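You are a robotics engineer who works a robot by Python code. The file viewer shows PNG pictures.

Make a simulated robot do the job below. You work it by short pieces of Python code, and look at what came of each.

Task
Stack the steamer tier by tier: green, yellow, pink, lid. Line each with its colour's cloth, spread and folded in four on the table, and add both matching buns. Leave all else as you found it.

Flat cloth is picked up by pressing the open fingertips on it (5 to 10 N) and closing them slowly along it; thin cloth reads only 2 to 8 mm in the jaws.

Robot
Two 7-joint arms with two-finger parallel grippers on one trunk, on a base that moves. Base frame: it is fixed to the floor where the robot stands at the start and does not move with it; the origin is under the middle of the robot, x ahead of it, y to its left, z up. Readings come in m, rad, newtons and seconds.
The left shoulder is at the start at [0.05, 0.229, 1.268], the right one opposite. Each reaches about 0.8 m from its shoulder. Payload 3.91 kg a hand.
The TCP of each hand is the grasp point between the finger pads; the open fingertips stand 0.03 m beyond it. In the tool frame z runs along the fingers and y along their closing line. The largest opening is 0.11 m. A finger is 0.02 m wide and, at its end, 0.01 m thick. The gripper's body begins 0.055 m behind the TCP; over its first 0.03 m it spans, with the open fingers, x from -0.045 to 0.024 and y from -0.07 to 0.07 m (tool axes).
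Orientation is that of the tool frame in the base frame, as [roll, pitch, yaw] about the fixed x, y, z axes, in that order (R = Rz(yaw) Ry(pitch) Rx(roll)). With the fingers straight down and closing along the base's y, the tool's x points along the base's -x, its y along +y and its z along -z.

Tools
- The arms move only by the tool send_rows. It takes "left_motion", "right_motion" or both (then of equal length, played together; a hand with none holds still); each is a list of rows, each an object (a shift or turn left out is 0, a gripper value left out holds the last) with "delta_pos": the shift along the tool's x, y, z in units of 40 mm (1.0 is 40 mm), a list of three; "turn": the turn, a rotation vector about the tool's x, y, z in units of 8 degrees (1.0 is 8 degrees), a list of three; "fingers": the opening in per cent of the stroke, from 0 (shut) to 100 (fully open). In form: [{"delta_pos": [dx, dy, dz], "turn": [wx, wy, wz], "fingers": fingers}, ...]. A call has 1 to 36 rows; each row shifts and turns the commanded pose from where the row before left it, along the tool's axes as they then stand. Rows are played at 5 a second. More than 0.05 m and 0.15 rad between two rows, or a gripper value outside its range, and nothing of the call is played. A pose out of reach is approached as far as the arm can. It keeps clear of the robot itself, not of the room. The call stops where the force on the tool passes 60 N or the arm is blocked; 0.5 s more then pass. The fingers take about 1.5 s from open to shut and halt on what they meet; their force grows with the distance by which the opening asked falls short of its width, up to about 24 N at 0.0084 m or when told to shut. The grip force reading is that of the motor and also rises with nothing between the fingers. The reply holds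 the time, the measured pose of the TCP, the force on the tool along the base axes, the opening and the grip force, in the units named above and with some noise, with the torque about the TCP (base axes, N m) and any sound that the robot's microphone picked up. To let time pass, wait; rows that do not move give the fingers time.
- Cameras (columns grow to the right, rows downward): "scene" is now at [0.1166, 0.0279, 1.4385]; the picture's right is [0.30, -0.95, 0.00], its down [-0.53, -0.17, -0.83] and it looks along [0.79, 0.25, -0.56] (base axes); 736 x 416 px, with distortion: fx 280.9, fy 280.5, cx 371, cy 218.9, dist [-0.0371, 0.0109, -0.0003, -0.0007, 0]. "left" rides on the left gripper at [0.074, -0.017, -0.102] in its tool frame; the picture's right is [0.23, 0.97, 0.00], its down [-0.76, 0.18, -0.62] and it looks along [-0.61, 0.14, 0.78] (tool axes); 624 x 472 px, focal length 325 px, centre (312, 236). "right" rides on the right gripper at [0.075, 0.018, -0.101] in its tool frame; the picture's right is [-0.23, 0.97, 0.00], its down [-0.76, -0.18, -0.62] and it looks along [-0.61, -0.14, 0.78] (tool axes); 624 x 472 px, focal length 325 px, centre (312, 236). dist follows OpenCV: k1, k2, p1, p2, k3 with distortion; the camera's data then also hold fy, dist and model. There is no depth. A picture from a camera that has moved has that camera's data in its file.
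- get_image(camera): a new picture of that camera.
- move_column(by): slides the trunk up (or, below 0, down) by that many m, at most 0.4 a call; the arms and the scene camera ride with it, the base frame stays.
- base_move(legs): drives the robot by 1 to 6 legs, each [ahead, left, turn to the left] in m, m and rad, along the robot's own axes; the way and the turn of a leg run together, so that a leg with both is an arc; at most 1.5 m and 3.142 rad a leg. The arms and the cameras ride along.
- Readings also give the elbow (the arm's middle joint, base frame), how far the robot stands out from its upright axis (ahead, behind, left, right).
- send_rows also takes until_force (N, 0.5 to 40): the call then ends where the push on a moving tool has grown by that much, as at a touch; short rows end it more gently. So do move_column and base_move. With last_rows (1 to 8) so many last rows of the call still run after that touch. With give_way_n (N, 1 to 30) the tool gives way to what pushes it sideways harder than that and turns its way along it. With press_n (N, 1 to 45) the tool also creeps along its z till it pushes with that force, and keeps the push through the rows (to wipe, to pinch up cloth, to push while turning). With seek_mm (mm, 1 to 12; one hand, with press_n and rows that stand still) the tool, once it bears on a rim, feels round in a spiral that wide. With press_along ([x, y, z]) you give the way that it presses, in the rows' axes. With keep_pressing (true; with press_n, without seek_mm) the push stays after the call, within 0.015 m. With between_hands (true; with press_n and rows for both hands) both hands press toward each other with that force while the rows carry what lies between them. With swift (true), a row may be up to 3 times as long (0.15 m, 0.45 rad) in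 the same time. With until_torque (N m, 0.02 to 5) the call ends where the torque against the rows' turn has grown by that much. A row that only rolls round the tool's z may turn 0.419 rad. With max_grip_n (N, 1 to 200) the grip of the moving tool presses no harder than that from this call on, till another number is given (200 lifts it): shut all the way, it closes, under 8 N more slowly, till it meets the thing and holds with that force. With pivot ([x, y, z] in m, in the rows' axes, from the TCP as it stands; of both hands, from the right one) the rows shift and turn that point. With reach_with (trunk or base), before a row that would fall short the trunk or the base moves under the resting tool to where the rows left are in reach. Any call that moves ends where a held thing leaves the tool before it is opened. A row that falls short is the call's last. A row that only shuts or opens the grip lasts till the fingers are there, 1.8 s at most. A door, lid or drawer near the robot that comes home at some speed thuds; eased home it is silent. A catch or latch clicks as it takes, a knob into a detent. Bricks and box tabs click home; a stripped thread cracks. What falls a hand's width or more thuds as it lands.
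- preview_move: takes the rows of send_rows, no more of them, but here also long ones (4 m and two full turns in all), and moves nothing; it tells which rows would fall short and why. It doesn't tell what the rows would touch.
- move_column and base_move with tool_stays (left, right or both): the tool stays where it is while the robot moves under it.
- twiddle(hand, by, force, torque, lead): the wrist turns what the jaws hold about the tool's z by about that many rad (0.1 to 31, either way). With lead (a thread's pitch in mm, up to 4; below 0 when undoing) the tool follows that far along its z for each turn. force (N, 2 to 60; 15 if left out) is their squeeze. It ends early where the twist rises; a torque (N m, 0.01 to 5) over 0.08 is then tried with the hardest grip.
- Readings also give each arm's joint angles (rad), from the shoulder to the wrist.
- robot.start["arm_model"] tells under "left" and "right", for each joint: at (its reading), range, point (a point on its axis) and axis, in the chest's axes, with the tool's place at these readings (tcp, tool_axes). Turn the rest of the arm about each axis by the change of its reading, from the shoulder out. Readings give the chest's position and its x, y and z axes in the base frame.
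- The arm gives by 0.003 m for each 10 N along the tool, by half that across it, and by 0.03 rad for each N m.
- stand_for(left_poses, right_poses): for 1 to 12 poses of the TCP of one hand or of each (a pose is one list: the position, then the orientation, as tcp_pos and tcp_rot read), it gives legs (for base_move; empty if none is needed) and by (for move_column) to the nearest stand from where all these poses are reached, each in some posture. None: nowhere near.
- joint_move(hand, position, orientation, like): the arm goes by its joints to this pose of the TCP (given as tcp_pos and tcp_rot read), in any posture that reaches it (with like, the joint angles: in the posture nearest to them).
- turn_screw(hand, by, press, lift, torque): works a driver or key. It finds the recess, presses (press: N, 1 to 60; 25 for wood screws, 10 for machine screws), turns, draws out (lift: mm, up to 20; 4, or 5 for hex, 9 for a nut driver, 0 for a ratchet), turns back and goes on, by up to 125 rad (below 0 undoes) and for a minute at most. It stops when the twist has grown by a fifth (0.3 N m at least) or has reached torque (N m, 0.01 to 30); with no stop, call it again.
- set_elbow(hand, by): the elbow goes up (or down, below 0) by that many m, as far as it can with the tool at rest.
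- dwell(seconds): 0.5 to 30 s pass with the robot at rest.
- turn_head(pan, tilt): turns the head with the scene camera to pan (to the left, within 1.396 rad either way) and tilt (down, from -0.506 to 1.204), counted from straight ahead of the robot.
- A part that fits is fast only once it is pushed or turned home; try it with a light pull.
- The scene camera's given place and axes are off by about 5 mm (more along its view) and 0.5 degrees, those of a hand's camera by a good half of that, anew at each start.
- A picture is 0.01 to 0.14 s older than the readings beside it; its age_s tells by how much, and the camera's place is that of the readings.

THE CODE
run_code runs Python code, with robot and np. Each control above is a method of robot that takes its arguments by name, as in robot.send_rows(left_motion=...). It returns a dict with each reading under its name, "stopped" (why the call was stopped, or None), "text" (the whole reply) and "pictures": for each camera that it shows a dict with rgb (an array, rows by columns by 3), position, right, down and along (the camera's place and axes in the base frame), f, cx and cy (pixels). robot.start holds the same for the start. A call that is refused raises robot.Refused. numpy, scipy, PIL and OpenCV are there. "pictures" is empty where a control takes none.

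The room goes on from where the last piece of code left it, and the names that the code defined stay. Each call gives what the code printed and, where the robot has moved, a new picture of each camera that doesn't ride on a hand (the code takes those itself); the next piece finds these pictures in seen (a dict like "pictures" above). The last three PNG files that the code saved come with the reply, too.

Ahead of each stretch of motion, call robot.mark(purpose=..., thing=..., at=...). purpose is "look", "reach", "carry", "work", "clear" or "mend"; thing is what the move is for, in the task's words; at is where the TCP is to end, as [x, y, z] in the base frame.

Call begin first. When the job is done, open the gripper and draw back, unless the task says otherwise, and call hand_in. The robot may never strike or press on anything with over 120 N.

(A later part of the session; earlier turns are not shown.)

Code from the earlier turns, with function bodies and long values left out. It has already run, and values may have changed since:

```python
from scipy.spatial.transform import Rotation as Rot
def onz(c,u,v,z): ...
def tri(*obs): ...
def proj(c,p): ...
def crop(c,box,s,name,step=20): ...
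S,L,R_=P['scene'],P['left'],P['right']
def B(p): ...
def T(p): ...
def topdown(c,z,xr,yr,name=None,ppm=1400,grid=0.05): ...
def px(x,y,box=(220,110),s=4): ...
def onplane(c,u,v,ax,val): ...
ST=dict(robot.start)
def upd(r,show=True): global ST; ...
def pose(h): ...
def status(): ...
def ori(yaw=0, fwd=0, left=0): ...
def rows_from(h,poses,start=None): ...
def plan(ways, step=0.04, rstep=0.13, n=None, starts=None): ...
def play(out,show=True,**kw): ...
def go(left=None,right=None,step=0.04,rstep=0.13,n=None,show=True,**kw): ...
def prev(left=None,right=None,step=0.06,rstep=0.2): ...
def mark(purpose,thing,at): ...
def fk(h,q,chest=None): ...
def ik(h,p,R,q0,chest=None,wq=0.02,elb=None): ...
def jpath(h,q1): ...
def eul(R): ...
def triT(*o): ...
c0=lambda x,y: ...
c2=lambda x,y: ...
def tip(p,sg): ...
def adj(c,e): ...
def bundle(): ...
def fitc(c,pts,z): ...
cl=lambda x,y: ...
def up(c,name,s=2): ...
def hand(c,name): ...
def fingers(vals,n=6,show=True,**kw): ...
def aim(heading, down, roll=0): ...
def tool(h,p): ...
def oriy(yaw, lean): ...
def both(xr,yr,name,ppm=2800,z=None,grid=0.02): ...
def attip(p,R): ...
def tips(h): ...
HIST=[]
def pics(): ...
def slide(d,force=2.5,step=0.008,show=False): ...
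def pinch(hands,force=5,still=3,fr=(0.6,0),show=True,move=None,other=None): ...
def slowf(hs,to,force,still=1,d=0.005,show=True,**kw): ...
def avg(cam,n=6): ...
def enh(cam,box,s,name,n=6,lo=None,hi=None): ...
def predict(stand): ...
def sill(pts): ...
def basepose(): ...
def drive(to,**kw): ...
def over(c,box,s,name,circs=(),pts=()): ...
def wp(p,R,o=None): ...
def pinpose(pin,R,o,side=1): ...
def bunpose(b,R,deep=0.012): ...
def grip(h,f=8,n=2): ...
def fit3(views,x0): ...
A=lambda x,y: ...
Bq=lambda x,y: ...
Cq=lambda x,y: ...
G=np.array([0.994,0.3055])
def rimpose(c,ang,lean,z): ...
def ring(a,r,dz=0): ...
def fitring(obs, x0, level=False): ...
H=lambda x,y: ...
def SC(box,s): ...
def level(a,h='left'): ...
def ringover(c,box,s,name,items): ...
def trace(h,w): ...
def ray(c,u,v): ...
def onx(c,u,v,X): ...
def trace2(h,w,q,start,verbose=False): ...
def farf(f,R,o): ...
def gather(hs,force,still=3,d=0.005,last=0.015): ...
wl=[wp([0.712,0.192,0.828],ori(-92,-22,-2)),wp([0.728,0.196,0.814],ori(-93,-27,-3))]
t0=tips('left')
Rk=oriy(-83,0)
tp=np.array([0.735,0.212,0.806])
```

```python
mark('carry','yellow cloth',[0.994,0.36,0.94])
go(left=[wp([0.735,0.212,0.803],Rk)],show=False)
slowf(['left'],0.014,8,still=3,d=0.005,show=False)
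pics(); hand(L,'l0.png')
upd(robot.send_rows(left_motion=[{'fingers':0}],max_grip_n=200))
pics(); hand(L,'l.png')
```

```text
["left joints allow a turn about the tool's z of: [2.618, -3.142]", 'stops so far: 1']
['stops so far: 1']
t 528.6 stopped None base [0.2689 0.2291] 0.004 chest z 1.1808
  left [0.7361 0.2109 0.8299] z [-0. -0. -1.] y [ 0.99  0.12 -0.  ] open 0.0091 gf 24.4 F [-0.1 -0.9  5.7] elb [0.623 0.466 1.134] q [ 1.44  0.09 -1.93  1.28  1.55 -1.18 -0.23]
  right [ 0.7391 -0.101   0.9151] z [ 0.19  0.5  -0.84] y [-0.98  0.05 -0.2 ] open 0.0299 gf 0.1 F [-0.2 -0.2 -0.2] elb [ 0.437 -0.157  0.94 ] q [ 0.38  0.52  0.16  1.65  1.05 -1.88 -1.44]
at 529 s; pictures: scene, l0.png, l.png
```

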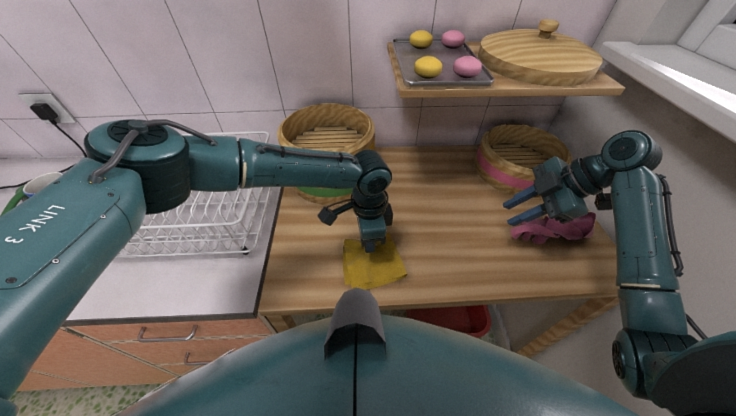

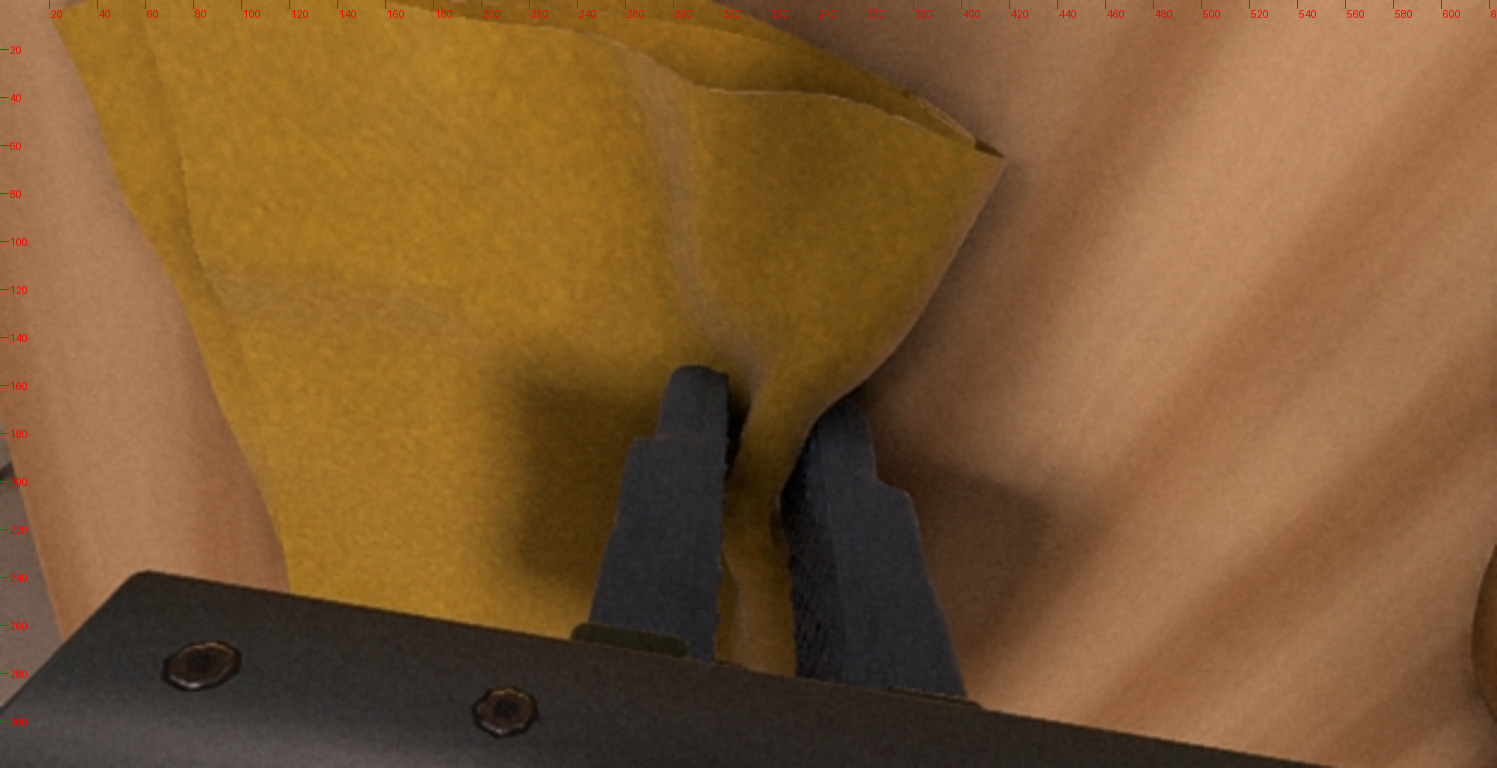

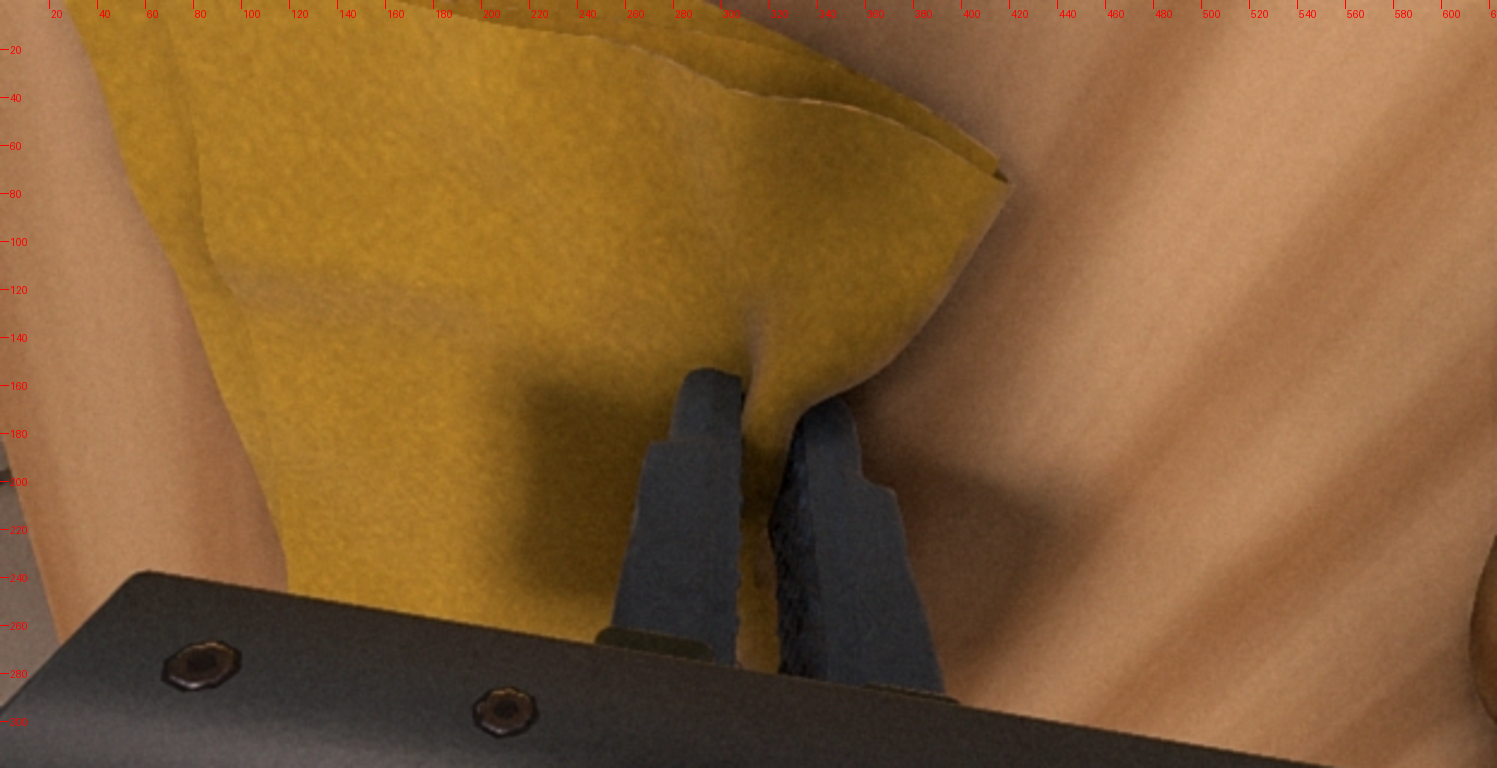

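```python
t0=tips('left')
go(left=[wp(t0+[-0.015,0.003,0.06],Rk),wp([0.735,0.25,0.97],ori(-50,0,-10)),wp([0.78,0.30,1.085],ori(-10,8,-25))],step=0.03,rstep=0.12)
pics(); hand(L,'l.png')
u,v=proj(S,B([0.78,0.28,1.03]))[0]
enh('scene',(int(u)-70,int(v)-60,int(u)+70,int(v)+60),7,'s2.png')
```

```text
["left joints allow a turn about the tool's z of: [3.84, -2.793]", 'stops so far: 1']
t 532.1 stopped None base [0.2689 0.2291] 0.004 chest z 1.1801
  left [0.7747 0.3133 1.1089] z [ 0.14 -0.42 -0.9 ] y [ 0.2   0.9  -0.39] open 0.0023 gf 8.2 F [-0.6 -0.3 -0.3] elb [0.566 0.63  1.244] q [ 1.82  0.65 -1.61  1.62  1.91 -1.23  0.79]
  right [ 0.7394 -0.101   0.9149] z [ 0.19  0.5  -0.84] y [-0.98  0.05 -0.2 ] open 0.0299 gf 0.0 F [-0.3 -0.  -0.2] elb [ 0.437 -0.157  0.939] q [ 0.38  0.52  0.16  1.65  1.05 -1.88 -1.44]
at 533 s; pictures: scene, l.png, s2.png
```

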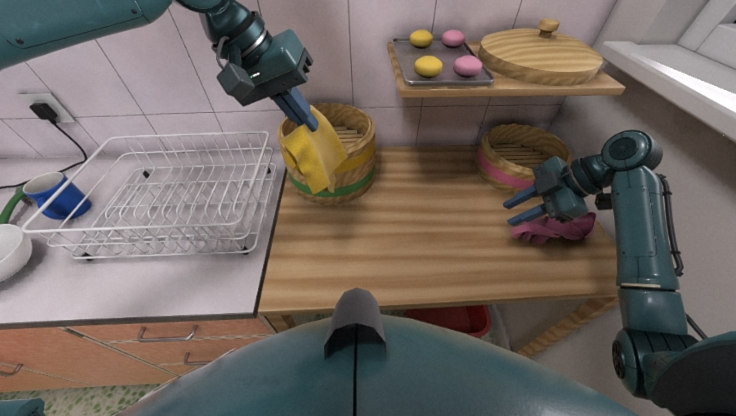

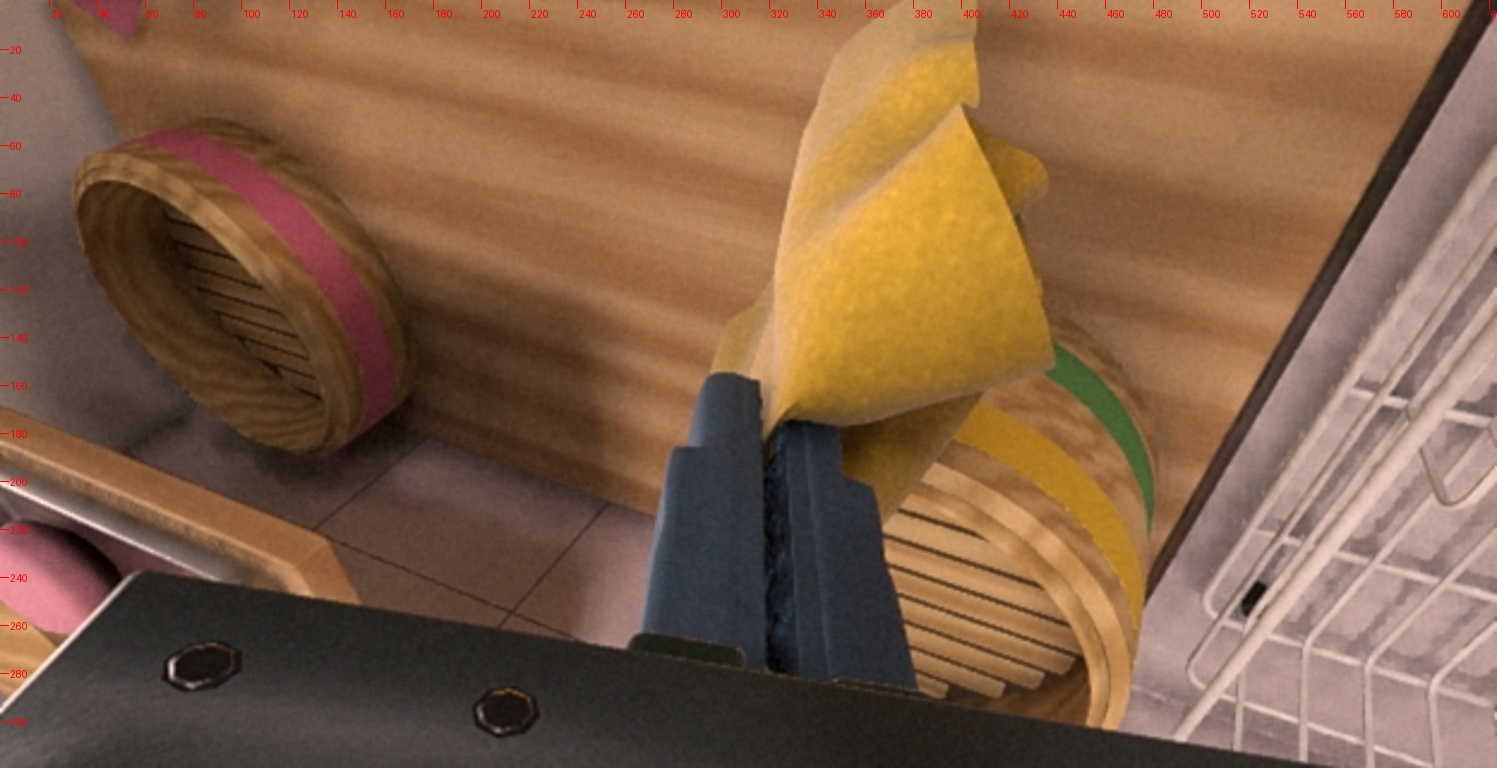

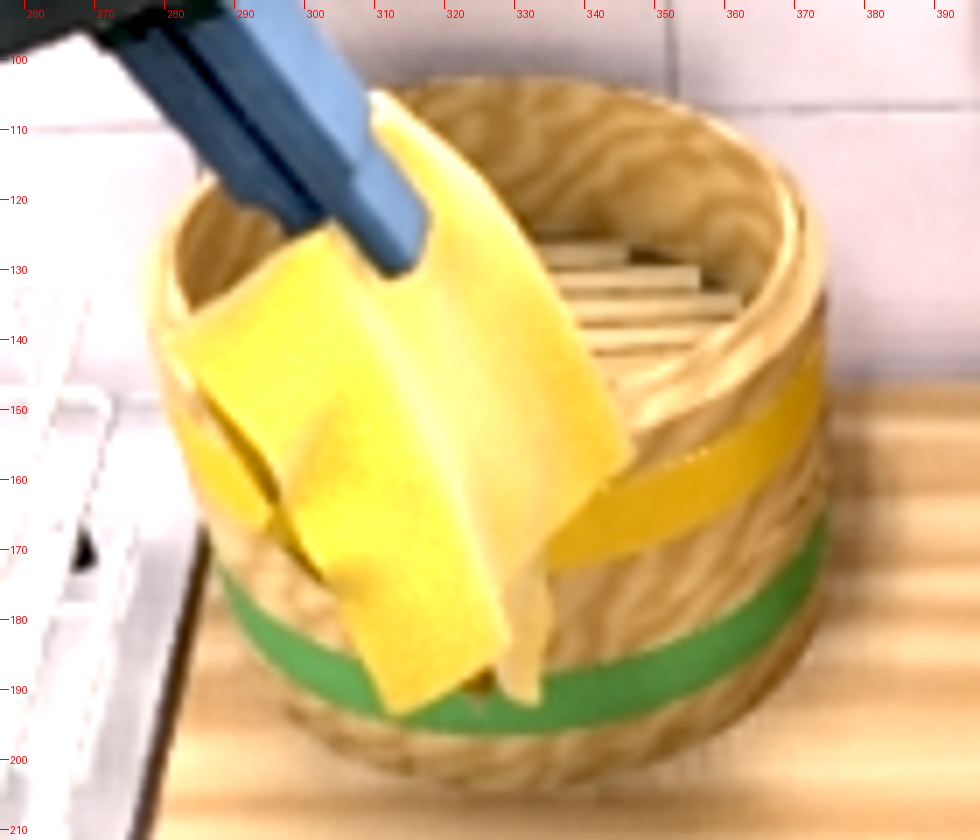

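```python
c0=T(ST['chest position']);b0=basepose();print(c0,b0)
def atstand(st):
    Rz=Rot.from_euler('z',st[2]).as_matrix();c=np.array([st[0],st[1],c0[2]])
    return Rz,c
def iks(h,p,R,q,st,**k):
    Rz,c=atstand(st);q,e1,e2,pts=ik(h,Rz.T@(p-c),Rz.T@R,q,chest=[0,0,0],**k);return q,e1,e2,pts@Rz.T+c
def simdrive(h,p,R,q,st,n=6):
    b=basepose()
    for i in range(1,n+1):
        s=b+(np.array(st)-b)*i/n;q,e1,e2,pts=iks(h,p,R,q,s)
    print(h,q.round(2),e1,e2,'elbow',pts[3].round(3),'wrist',pts[5].round(3),'sill',sill(pts));return q
F_=(0.36,0.13,-0.25)
simdrive('right',*pose('right'),np.array(ST['right_joint angles']),F_)
simdrive('left',*pose('left'),np.array(ST['left_joint angles']),F_)
for tp,R in (([0.80,-0.04,0.93],ori(70,35,30)),([0.80,-0.03,0.90],ori(60,40,25)),([0.78,0.0,0.90],ori(70,40,30))):
    p=attip(tp,R);q=trace2('right',[(p,R,None)],np.array(ST['right_joint angles']),pose('right'));simdrive('right',p,R,q,F_)
```

```text
[0.2667 0.2273 1.1801] [0.2689 0.2291 0.004 ]
right [ 0.36  0.26 -0.18  1.94  0.93 -1.91 -1.23] 0.0 0.0 elbow [ 0.454 -0.208  0.906] wrist [ 0.702 -0.196  1.075] sill 0.132
left [ 1.93  1.5  -1.57  2.23  1.93 -1.39  0.85] 0.0 0.0 elbow [0.58  0.628 1.195] wrist [0.749 0.394 1.279] sill 0.67
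right sill 0.137 err 0.0 0.0 end q [ 0.35  0.33  0.21  1.84  0.86 -1.63 -1.14] elbow [ 0.435 -0.104  0.912] wrist [ 0.68  -0.143  1.083]
right [ 0.29  0.08 -0.2   2.08  0.64 -1.64 -0.97] 0.0 0.0 elbow [ 0.45  -0.15   0.889] wrist [ 0.68  -0.143  1.083] sill 0.185
right sill 0.138 err 0.0 0.0 end q [ 0.24  0.23  0.21  1.9   0.7  -1.5  -1.04] elbow [ 0.409 -0.077  0.893] wrist [ 0.663 -0.116  1.05 ]
right [ 0.15 -0.   -0.23  2.1   0.44 -1.51 -0.91] 0.0 0.0 elbow [ 0.417 -0.116  0.877] wrist [ 0.663 -0.116  1.05 ] sill 0.215
right sill 0.142 err 0.0 0.0 end q [ 0.17  0.21  0.19  1.98  0.76 -1.48 -1.17] elbow [ 0.39  -0.071  0.886] wrist [ 0.645 -0.101  1.041]
right [ 0.08 -0.01 -0.26  2.15  0.48 -1.48 -1.06] 0.0 0.0 elbow [ 0.396 -0.106  0.873] wrist [ 0.645 -0.101  1.041] sill 0.223
at 533 s; pictures: none, as the robot has not moved
```

```python
drive(F_,tool_stays='both')
p,R,pts=fk('right',np.array(ST['right_joint angles']));print(sill(pts))
pics(); hand(L,'l.png')
u,v=proj(S,B([0.78,0.28,1.03]))[0]
enh('scene',(int(u)-80,int(v)-70,int(u)+80,int(v)+70),6,'s2.png')
```

```text
t 535.9 stopped None base [0.3601 0.1282] -0.245 chest z 1.1805
  left [0.7741 0.3146 1.1085] z [ 0.14 -0.42 -0.9 ] y [ 0.2   0.9  -0.39] open 0.0023 gf 8.2 F [0.  0.  0.6] elb [0.575 0.626 1.195] q [ 1.91  1.5  -1.56  2.22  1.92 -1.39  0.83]
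  right [ 0.7395 -0.1     0.9153] z [ 0.2   0.5  -0.84] y [-0.98  0.05 -0.2 ] open 0.0299 gf 0.0 F [ 0.3 -0.1 -0.3] elb [ 0.453 -0.212  0.908] q [ 0.37  0.26 -0.2   1.94  0.93 -1.89 -1.21]
[0.10258065120254979, -0.08715656383098966, -0.254] ['stops so far: 1']
0.134
at 537 s; pictures: scene, l.png, s2.png
```

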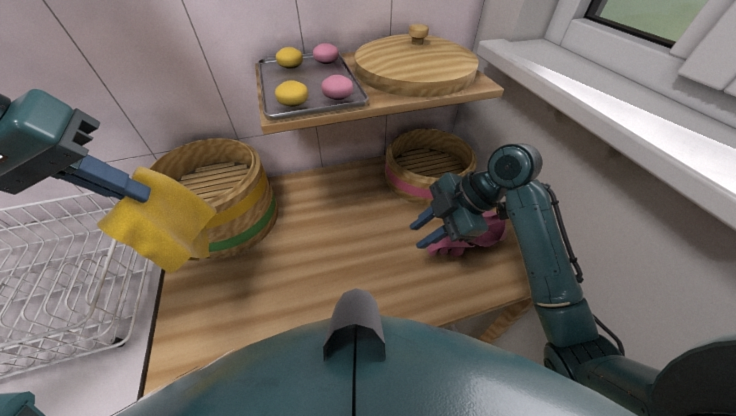

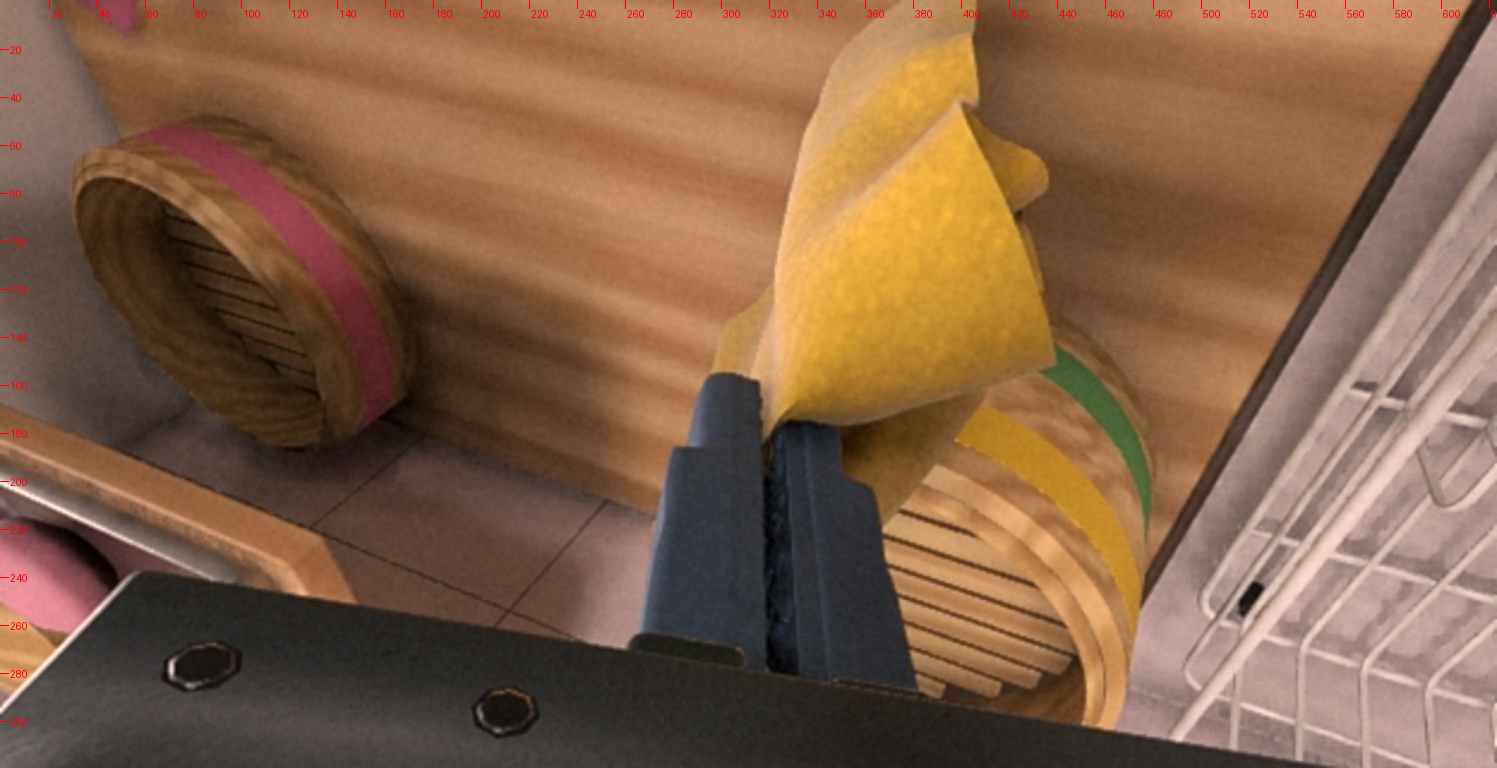

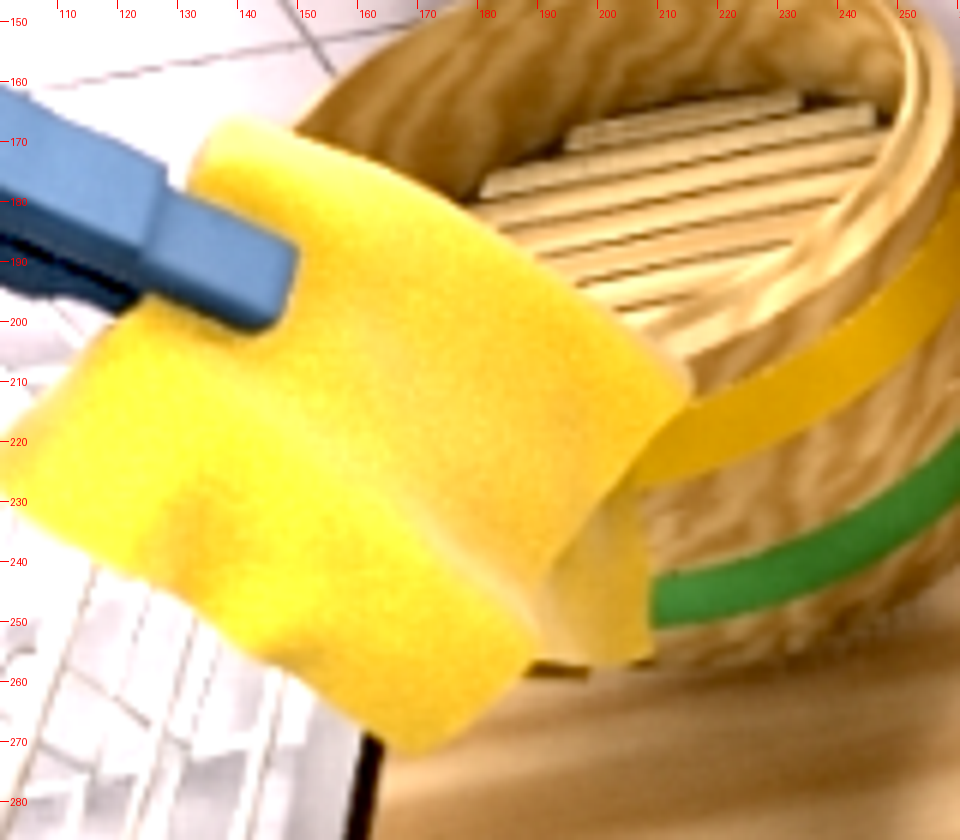

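```python
S0=HIST[-1][0];tt=tips('left');print(tt)
for nm,a,b in (('top far',(347,157),(216,211)),('low far',(333,191),(209,256)),('top near',(313,193),(170,272)),('crease near',(280,141),(97,228)),('crease far',(310,105),(140,166)),('mid',(329,183),(189,256))):
    p,e=triT((S0,*a),(S,*b));print(nm,p,e,(p-tt).round(3),np.linalg.norm(p-tt).round(3))
print(triT((L,438,152),(S0,280,141)))
```

```text
[0.7783 0.3019 1.0816]
top far [0.8168 0.2483 0.9933] [0.0017, 0.0017] [ 0.039 -0.054 -0.088] 0.11
low far [0.7696 0.2776 0.9458] [0.0005, 0.0005] [-0.009 -0.024 -0.136] 0.138
top near [0.7179 0.3053 0.9935] [0.0004, 0.0004] [-0.06   0.003 -0.088] 0.107
crease near [0.7363 0.3416 1.0843] [0.0015, 0.0015] [-0.042  0.04   0.003] 0.058
crease far [0.8184 0.3025 1.0995] [0.0004, 0.0004] [0.04  0.001 0.018] 0.044
mid [0.73   0.2773 1.0037] [0.0001, 0.0001] [-0.048 -0.025 -0.078] 0.095
(array([0.7539, 0.3489, 1.0734]), [0.0013, 0.0013])
at 537 s; pictures: none, as the robot has not moved
```

```python
def leanyaw(yaw,lean):  # closing line turned by yaw; hand leaned so that the fingers trail (point along -y side)
    return Rot.from_euler('z',yaw,degrees=True).as_matrix()@ori(0,0,-lean)
P=[(0.83,0.21,1.085),(0.862,0.187,1.04),(0.915,0.228,1.027),(0.957,0.275,1.0),(0.988,0.322,0.955),(1.002,0.36,0.925)]
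Rs=[leanyaw(-40,15),leanyaw(-46,12),leanyaw(-45,12),leanyaw(-38,10),leanyaw(-25,8),leanyaw(-15,8)]
wl=[wp(p,R) for p,R in zip(P,Rs)]
trace('left',wl);prev(left=wl)
def hull(p,R):
    pts=[[x,y,z] for x in(-0.045,0.024) for y in(-0.025,0.025) for z in(-0.055,-0.11)]+[[x,y,z] for x in(-0.026,0.024) for y in(-0.07,0.07) for z in(-0.055,-0.11)]+[[x,y,z] for x in(-0.012,0.012) for y in(-0.02,0.02) for z in(0.0,-0.02,-0.04)]+[[0.074+a,-0.017+b,-0.102+c] for a in(-.022,.022) for b in(-.022,.022) for c in(-.02,.015)]
    return p+np.array(pts)@R.T
def boxd(P,lo,hi): return np.linalg.norm(np.maximum(np.maximum(np.array(lo)-P,P-np.array(hi)),0),axis=1).min()
def clear(h,w,ztop=0.958):
    out=[]
    for p,R,o in plan({h:w},step=0.012)[h]:
        P=hull(p,R);r=np.hypot(P[:,0]-G[0],P[:,1]-G[1])
        ds=np.hypot(np.maximum(np.maximum(r-0.1215,0.106-r),0),np.maximum(P[:,2]-ztop,0)).min()
        out.append((boxd(P,(0.877,-0.4,1.075),(1.2,0.144,1.105)),ds,1.12-P[:,0].max(),P[:,1].min()+0.37))
    print(h,'shelf, stack, back wall, right wall',np.min(out,0).round(3))
clear('left',wl)
```

```text
left sill 0.563 err 0.0 0.0 end q [ 1.58  0.84 -1.74  1.02  1.8  -1.42  0.14] elbow [0.73  0.494 1.18 ] wrist [1.01  0.39  1.143]
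every row is in reach
left shelf, stack, back wall, right wall [0.022 0.025 0.063 0.503]
at 537 s; pictures: scene
```

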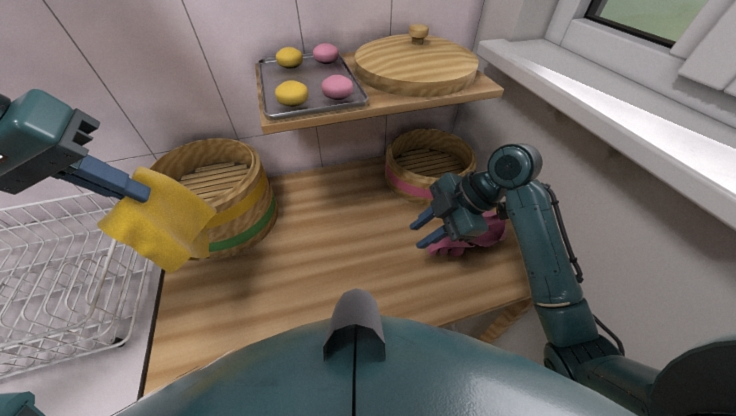

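```python
mark('carry','yellow cloth',wl[-1][0])
go(left=wl[:2],step=0.022,show=False)
go(left=wl[2:5],step=0.013)
pics(); hand(L,'l.png')
u,v=proj(S,B([0.97,0.29,0.95]))[0]
enh('scene',(int(u)-80,int(v)-70,int(u)+80,int(v)+70),6,'s2.png')
```

```text
["left joints allow a turn about the tool's z of: [3.316, -2.793]", 'stops so far: 1']
["left joints allow a turn about the tool's z of: [2.967, -2.967]", 'stops so far: 1']
t 543.5 stopped None base [0.3602 0.1281] -0.245 chest z 1.1803
  left [0.9909 0.3256 0.9842] z [-0.06 -0.13 -0.99] y [ 0.42  0.9  -0.14] open 0.0023 gf 9.0 F [-0.2 -0.4  0.2] elb [0.734 0.486 1.191] q [ 1.63  0.81 -1.71  1.1   1.79 -1.48  0.09]
  right [ 0.7398 -0.1006  0.9152] z [ 0.2   0.5  -0.84] y [-0.98  0.05 -0.2 ] open 0.0299 gf 0.1 F [ 0.  -0.3 -0.2] elb [ 0.453 -0.212  0.908] q [ 0.37  0.26 -0.2   1.94  0.93 -1.89 -1.21]
at 544 s; pictures: scene, l.png, s2.png
```

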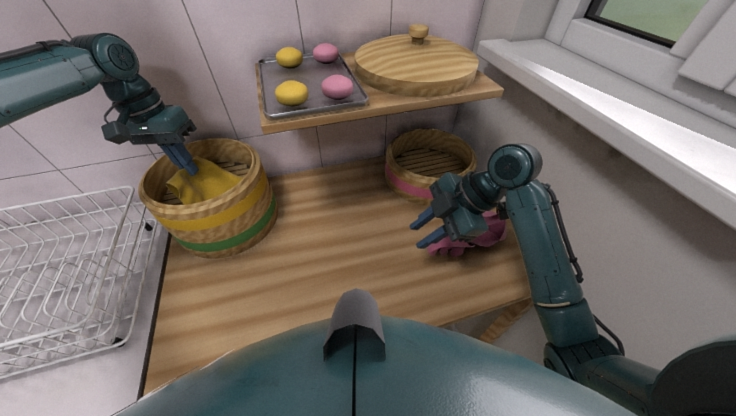

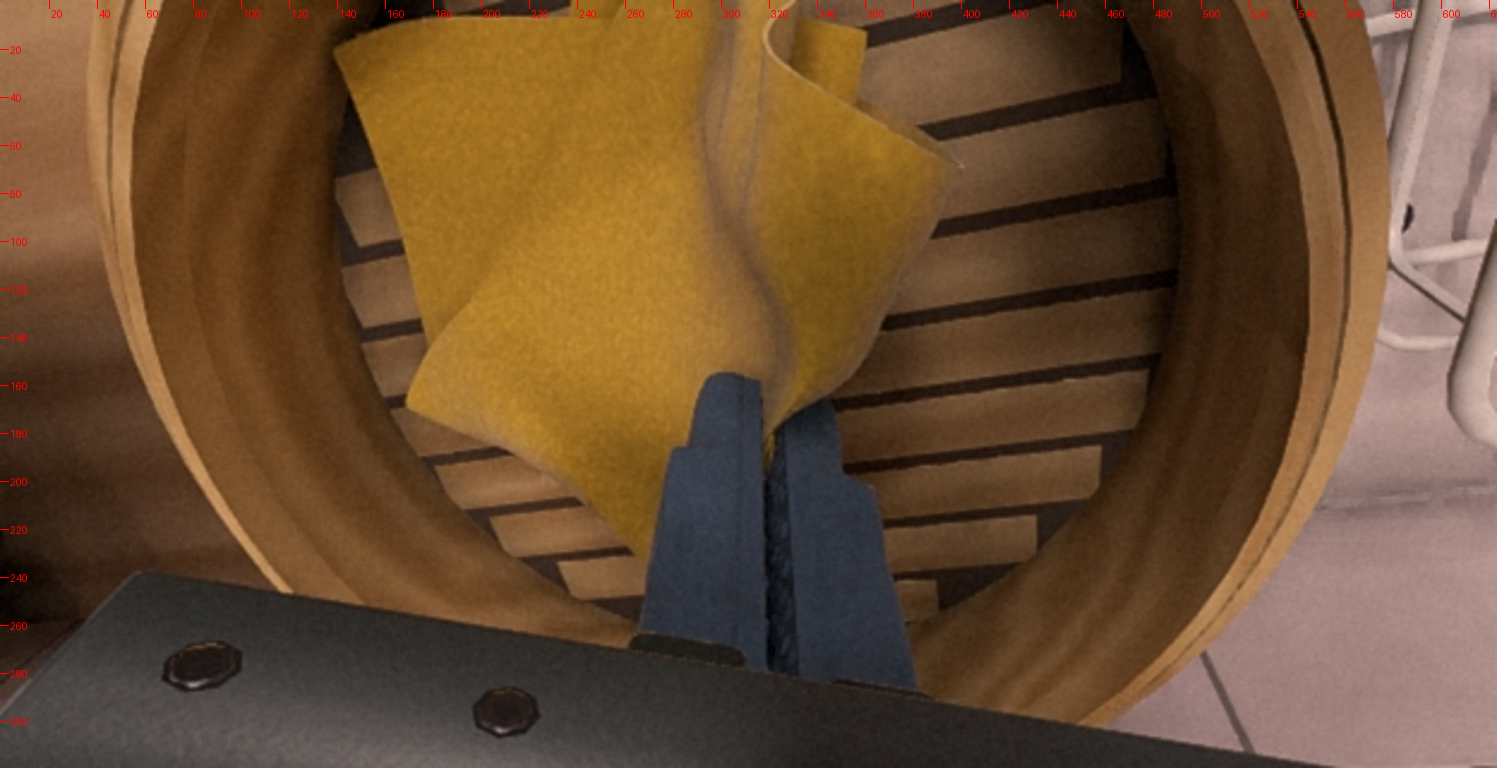

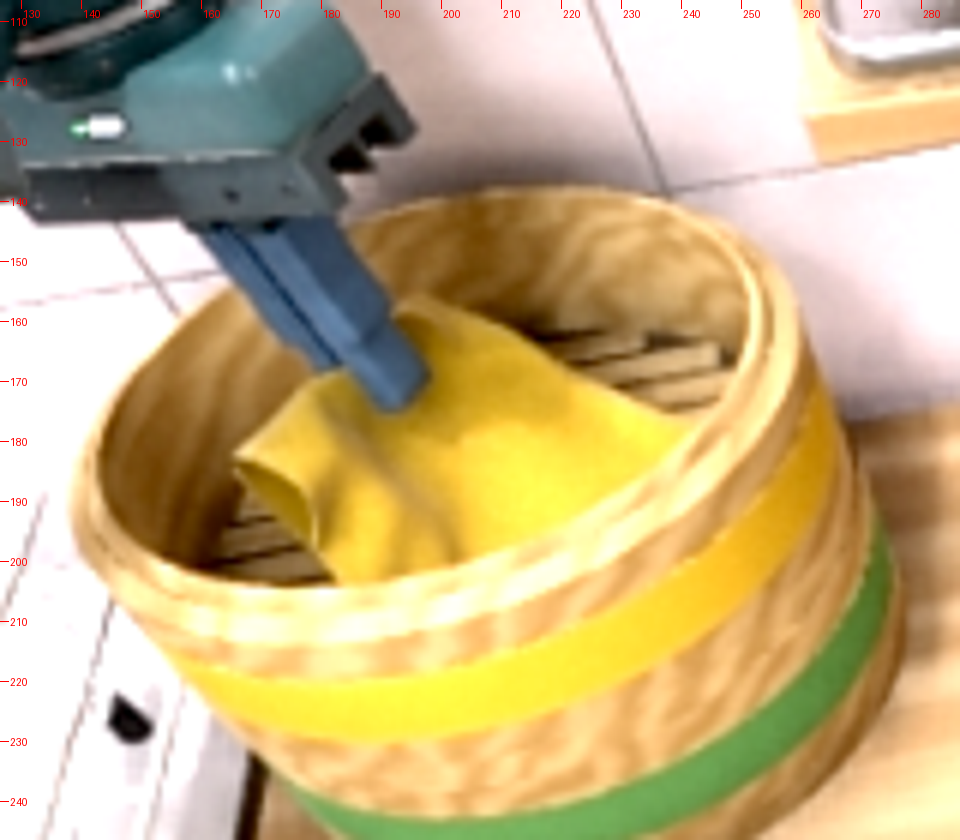

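```python
go(left=wl[5:],step=0.012)
pics(); crop(L,(60,0,560,320),3,'l.png')
u,v=proj(S,B([0.97,0.29,0.95]))[0]
enh('scene',(int(u)-80,int(v)-70,int(u)+80,int(v)+70),6,'s2.png')
topdown(L,0.897,(0.86,1.12),(0.17,0.44),'td.png',3400,0.02)
```

```text
["left joints allow a turn about the tool's z of: [3.142, -2.793]", 'stops so far: 1']
t 545.3 stopped None base [0.3602 0.1282] -0.245 chest z 1.1803
  left [1.0026 0.3636 0.9554] z [-0.04 -0.14 -0.99] y [ 0.26  0.96 -0.14] open 0.0023 gf 8.2 F [-0.  -0.1  0.2] elb [0.73  0.495 1.177] q [ 1.57  0.84 -1.71  1.02  1.79 -1.43  0.14]
  right [ 0.7398 -0.1005  0.9152] z [ 0.2   0.5  -0.84] y [-0.98  0.05 -0.2 ] open 0.0299 gf 0.0 F [ 0.1 -0.4 -0.3] elb [ 0.453 -0.212  0.908] q [ 0.37  0.26 -0.2   1.94  0.93 -1.89 -1.21]
at 545 s; pictures: scene, l.png, s2.png, td.png
```

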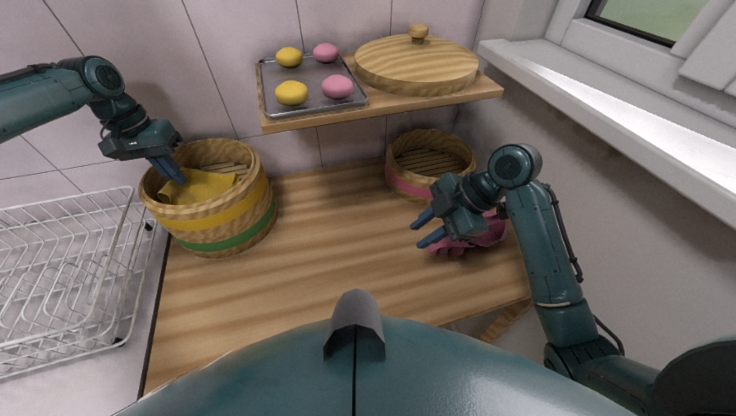

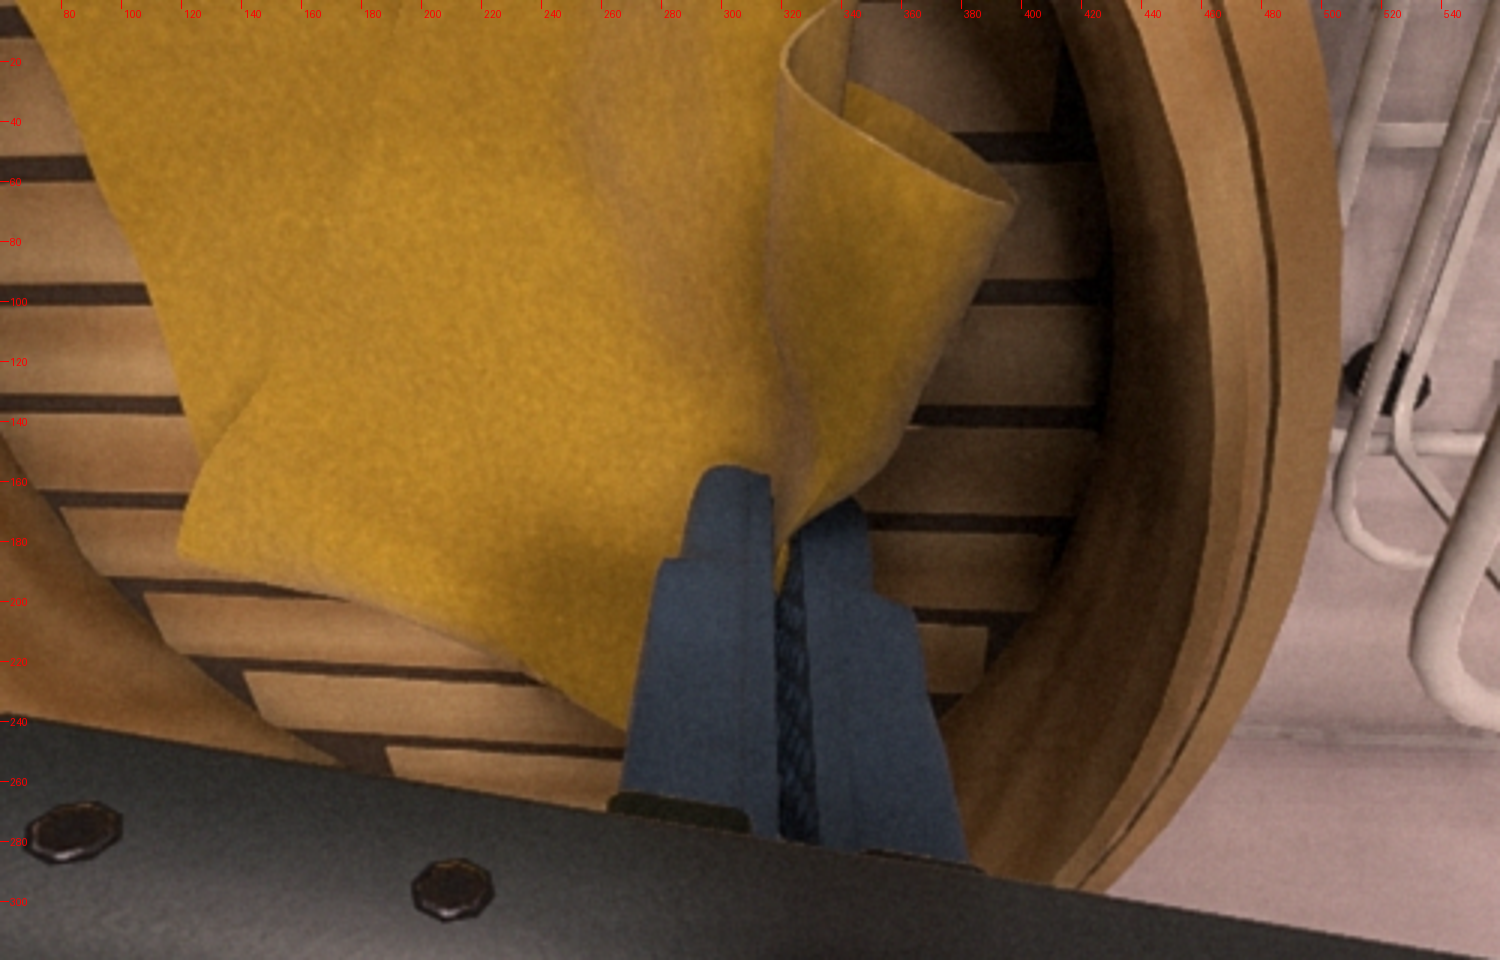

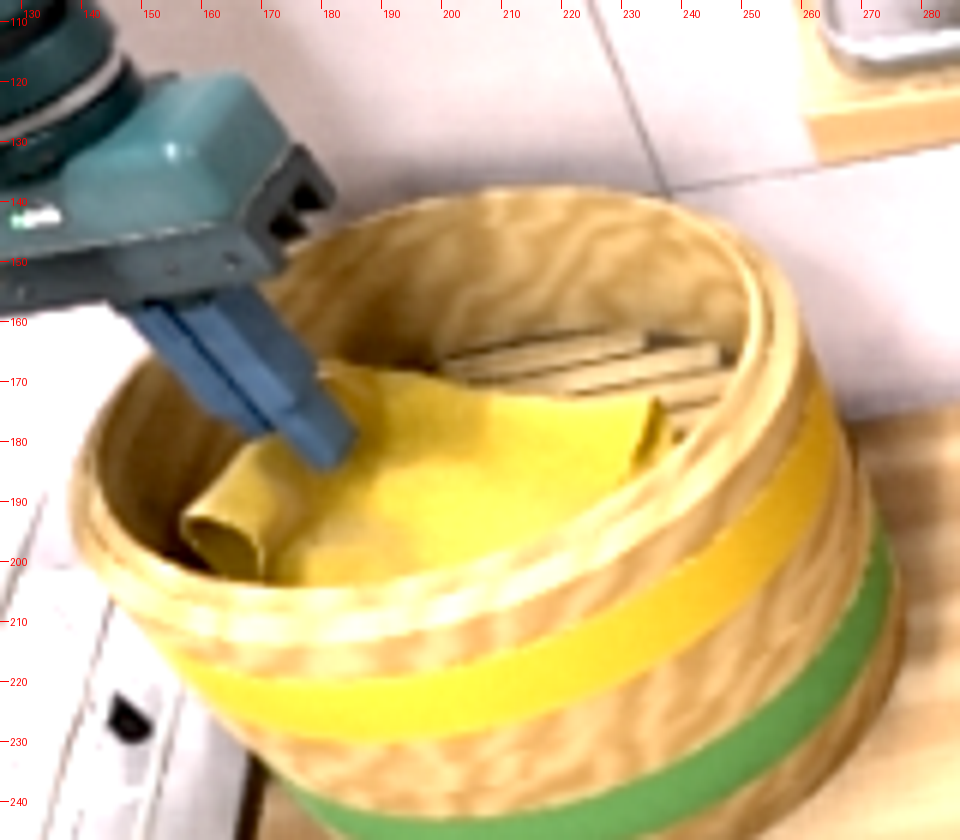

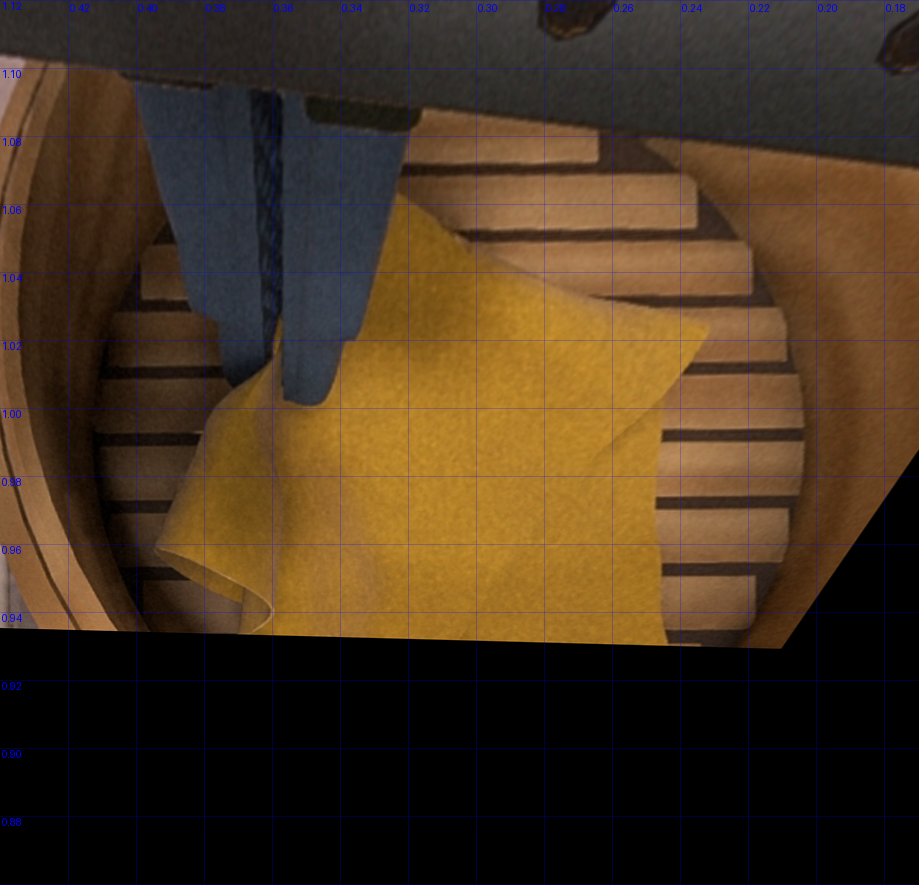

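```python
wl=[wp([0.995,0.34,1.0],leanyaw(-18,8)),wp([0.96,0.31,1.11],leanyaw(-25,5)),wp([0.85,0.27,1.115],leanyaw(-45,3)),wp([0.76,0.20,1.06],ori(-65,5,-5))]
trace('left',wl);clear('left',wl)
mark('mend','yellow cloth',wl[-1][0])
go(left=wl,step=0.03)
pics(); hand(L,'l.png'); hand(R_,'r.png')
u,v=proj(S,B([0.76,0.20,0.99]))[0]
enh('scene',(int(u)-80,int(v)-70,int(u)+80,int(v)+70),6,'s2.png')
```

```text
left sill 0.569 err 0.0 0.0 end q [ 1.89  0.91 -1.58  2.18  1.79 -1.57  0.38] elbow [0.707 0.516 1.245] wrist [0.741 0.219 1.278]
left shelf, stack, back wall, right wall [0.097 0.027 0.063 0.524]
["left joints allow a turn about the tool's z of: [3.316, -2.618]", 'stops so far: 1']
t 548.8 stopped None base [0.3602 0.1282] -0.245 chest z 1.1808
  left [0.7579 0.2017 1.0894] z [ 0.09 -0.08 -0.99] y [0.9  0.43 0.04] open 0.0023 gf 8.5 F [-0.1  0.   0.2] elb [0.708 0.515 1.25 ] q [ 1.92  0.91 -1.61  2.17  1.8  -1.56  0.39]
  right [ 0.7398 -0.1004  0.9151] z [ 0.2   0.5  -0.84] y [-0.98  0.05 -0.2 ] open 0.0299 gf 0.0 F [-0.1  0.1  0. ] elb [ 0.453 -0.212  0.908] q [ 0.37  0.26 -0.2   1.94  0.93 -1.89 -1.22]
at 550 s; pictures: scene, l.png, r.png, s2.png
```

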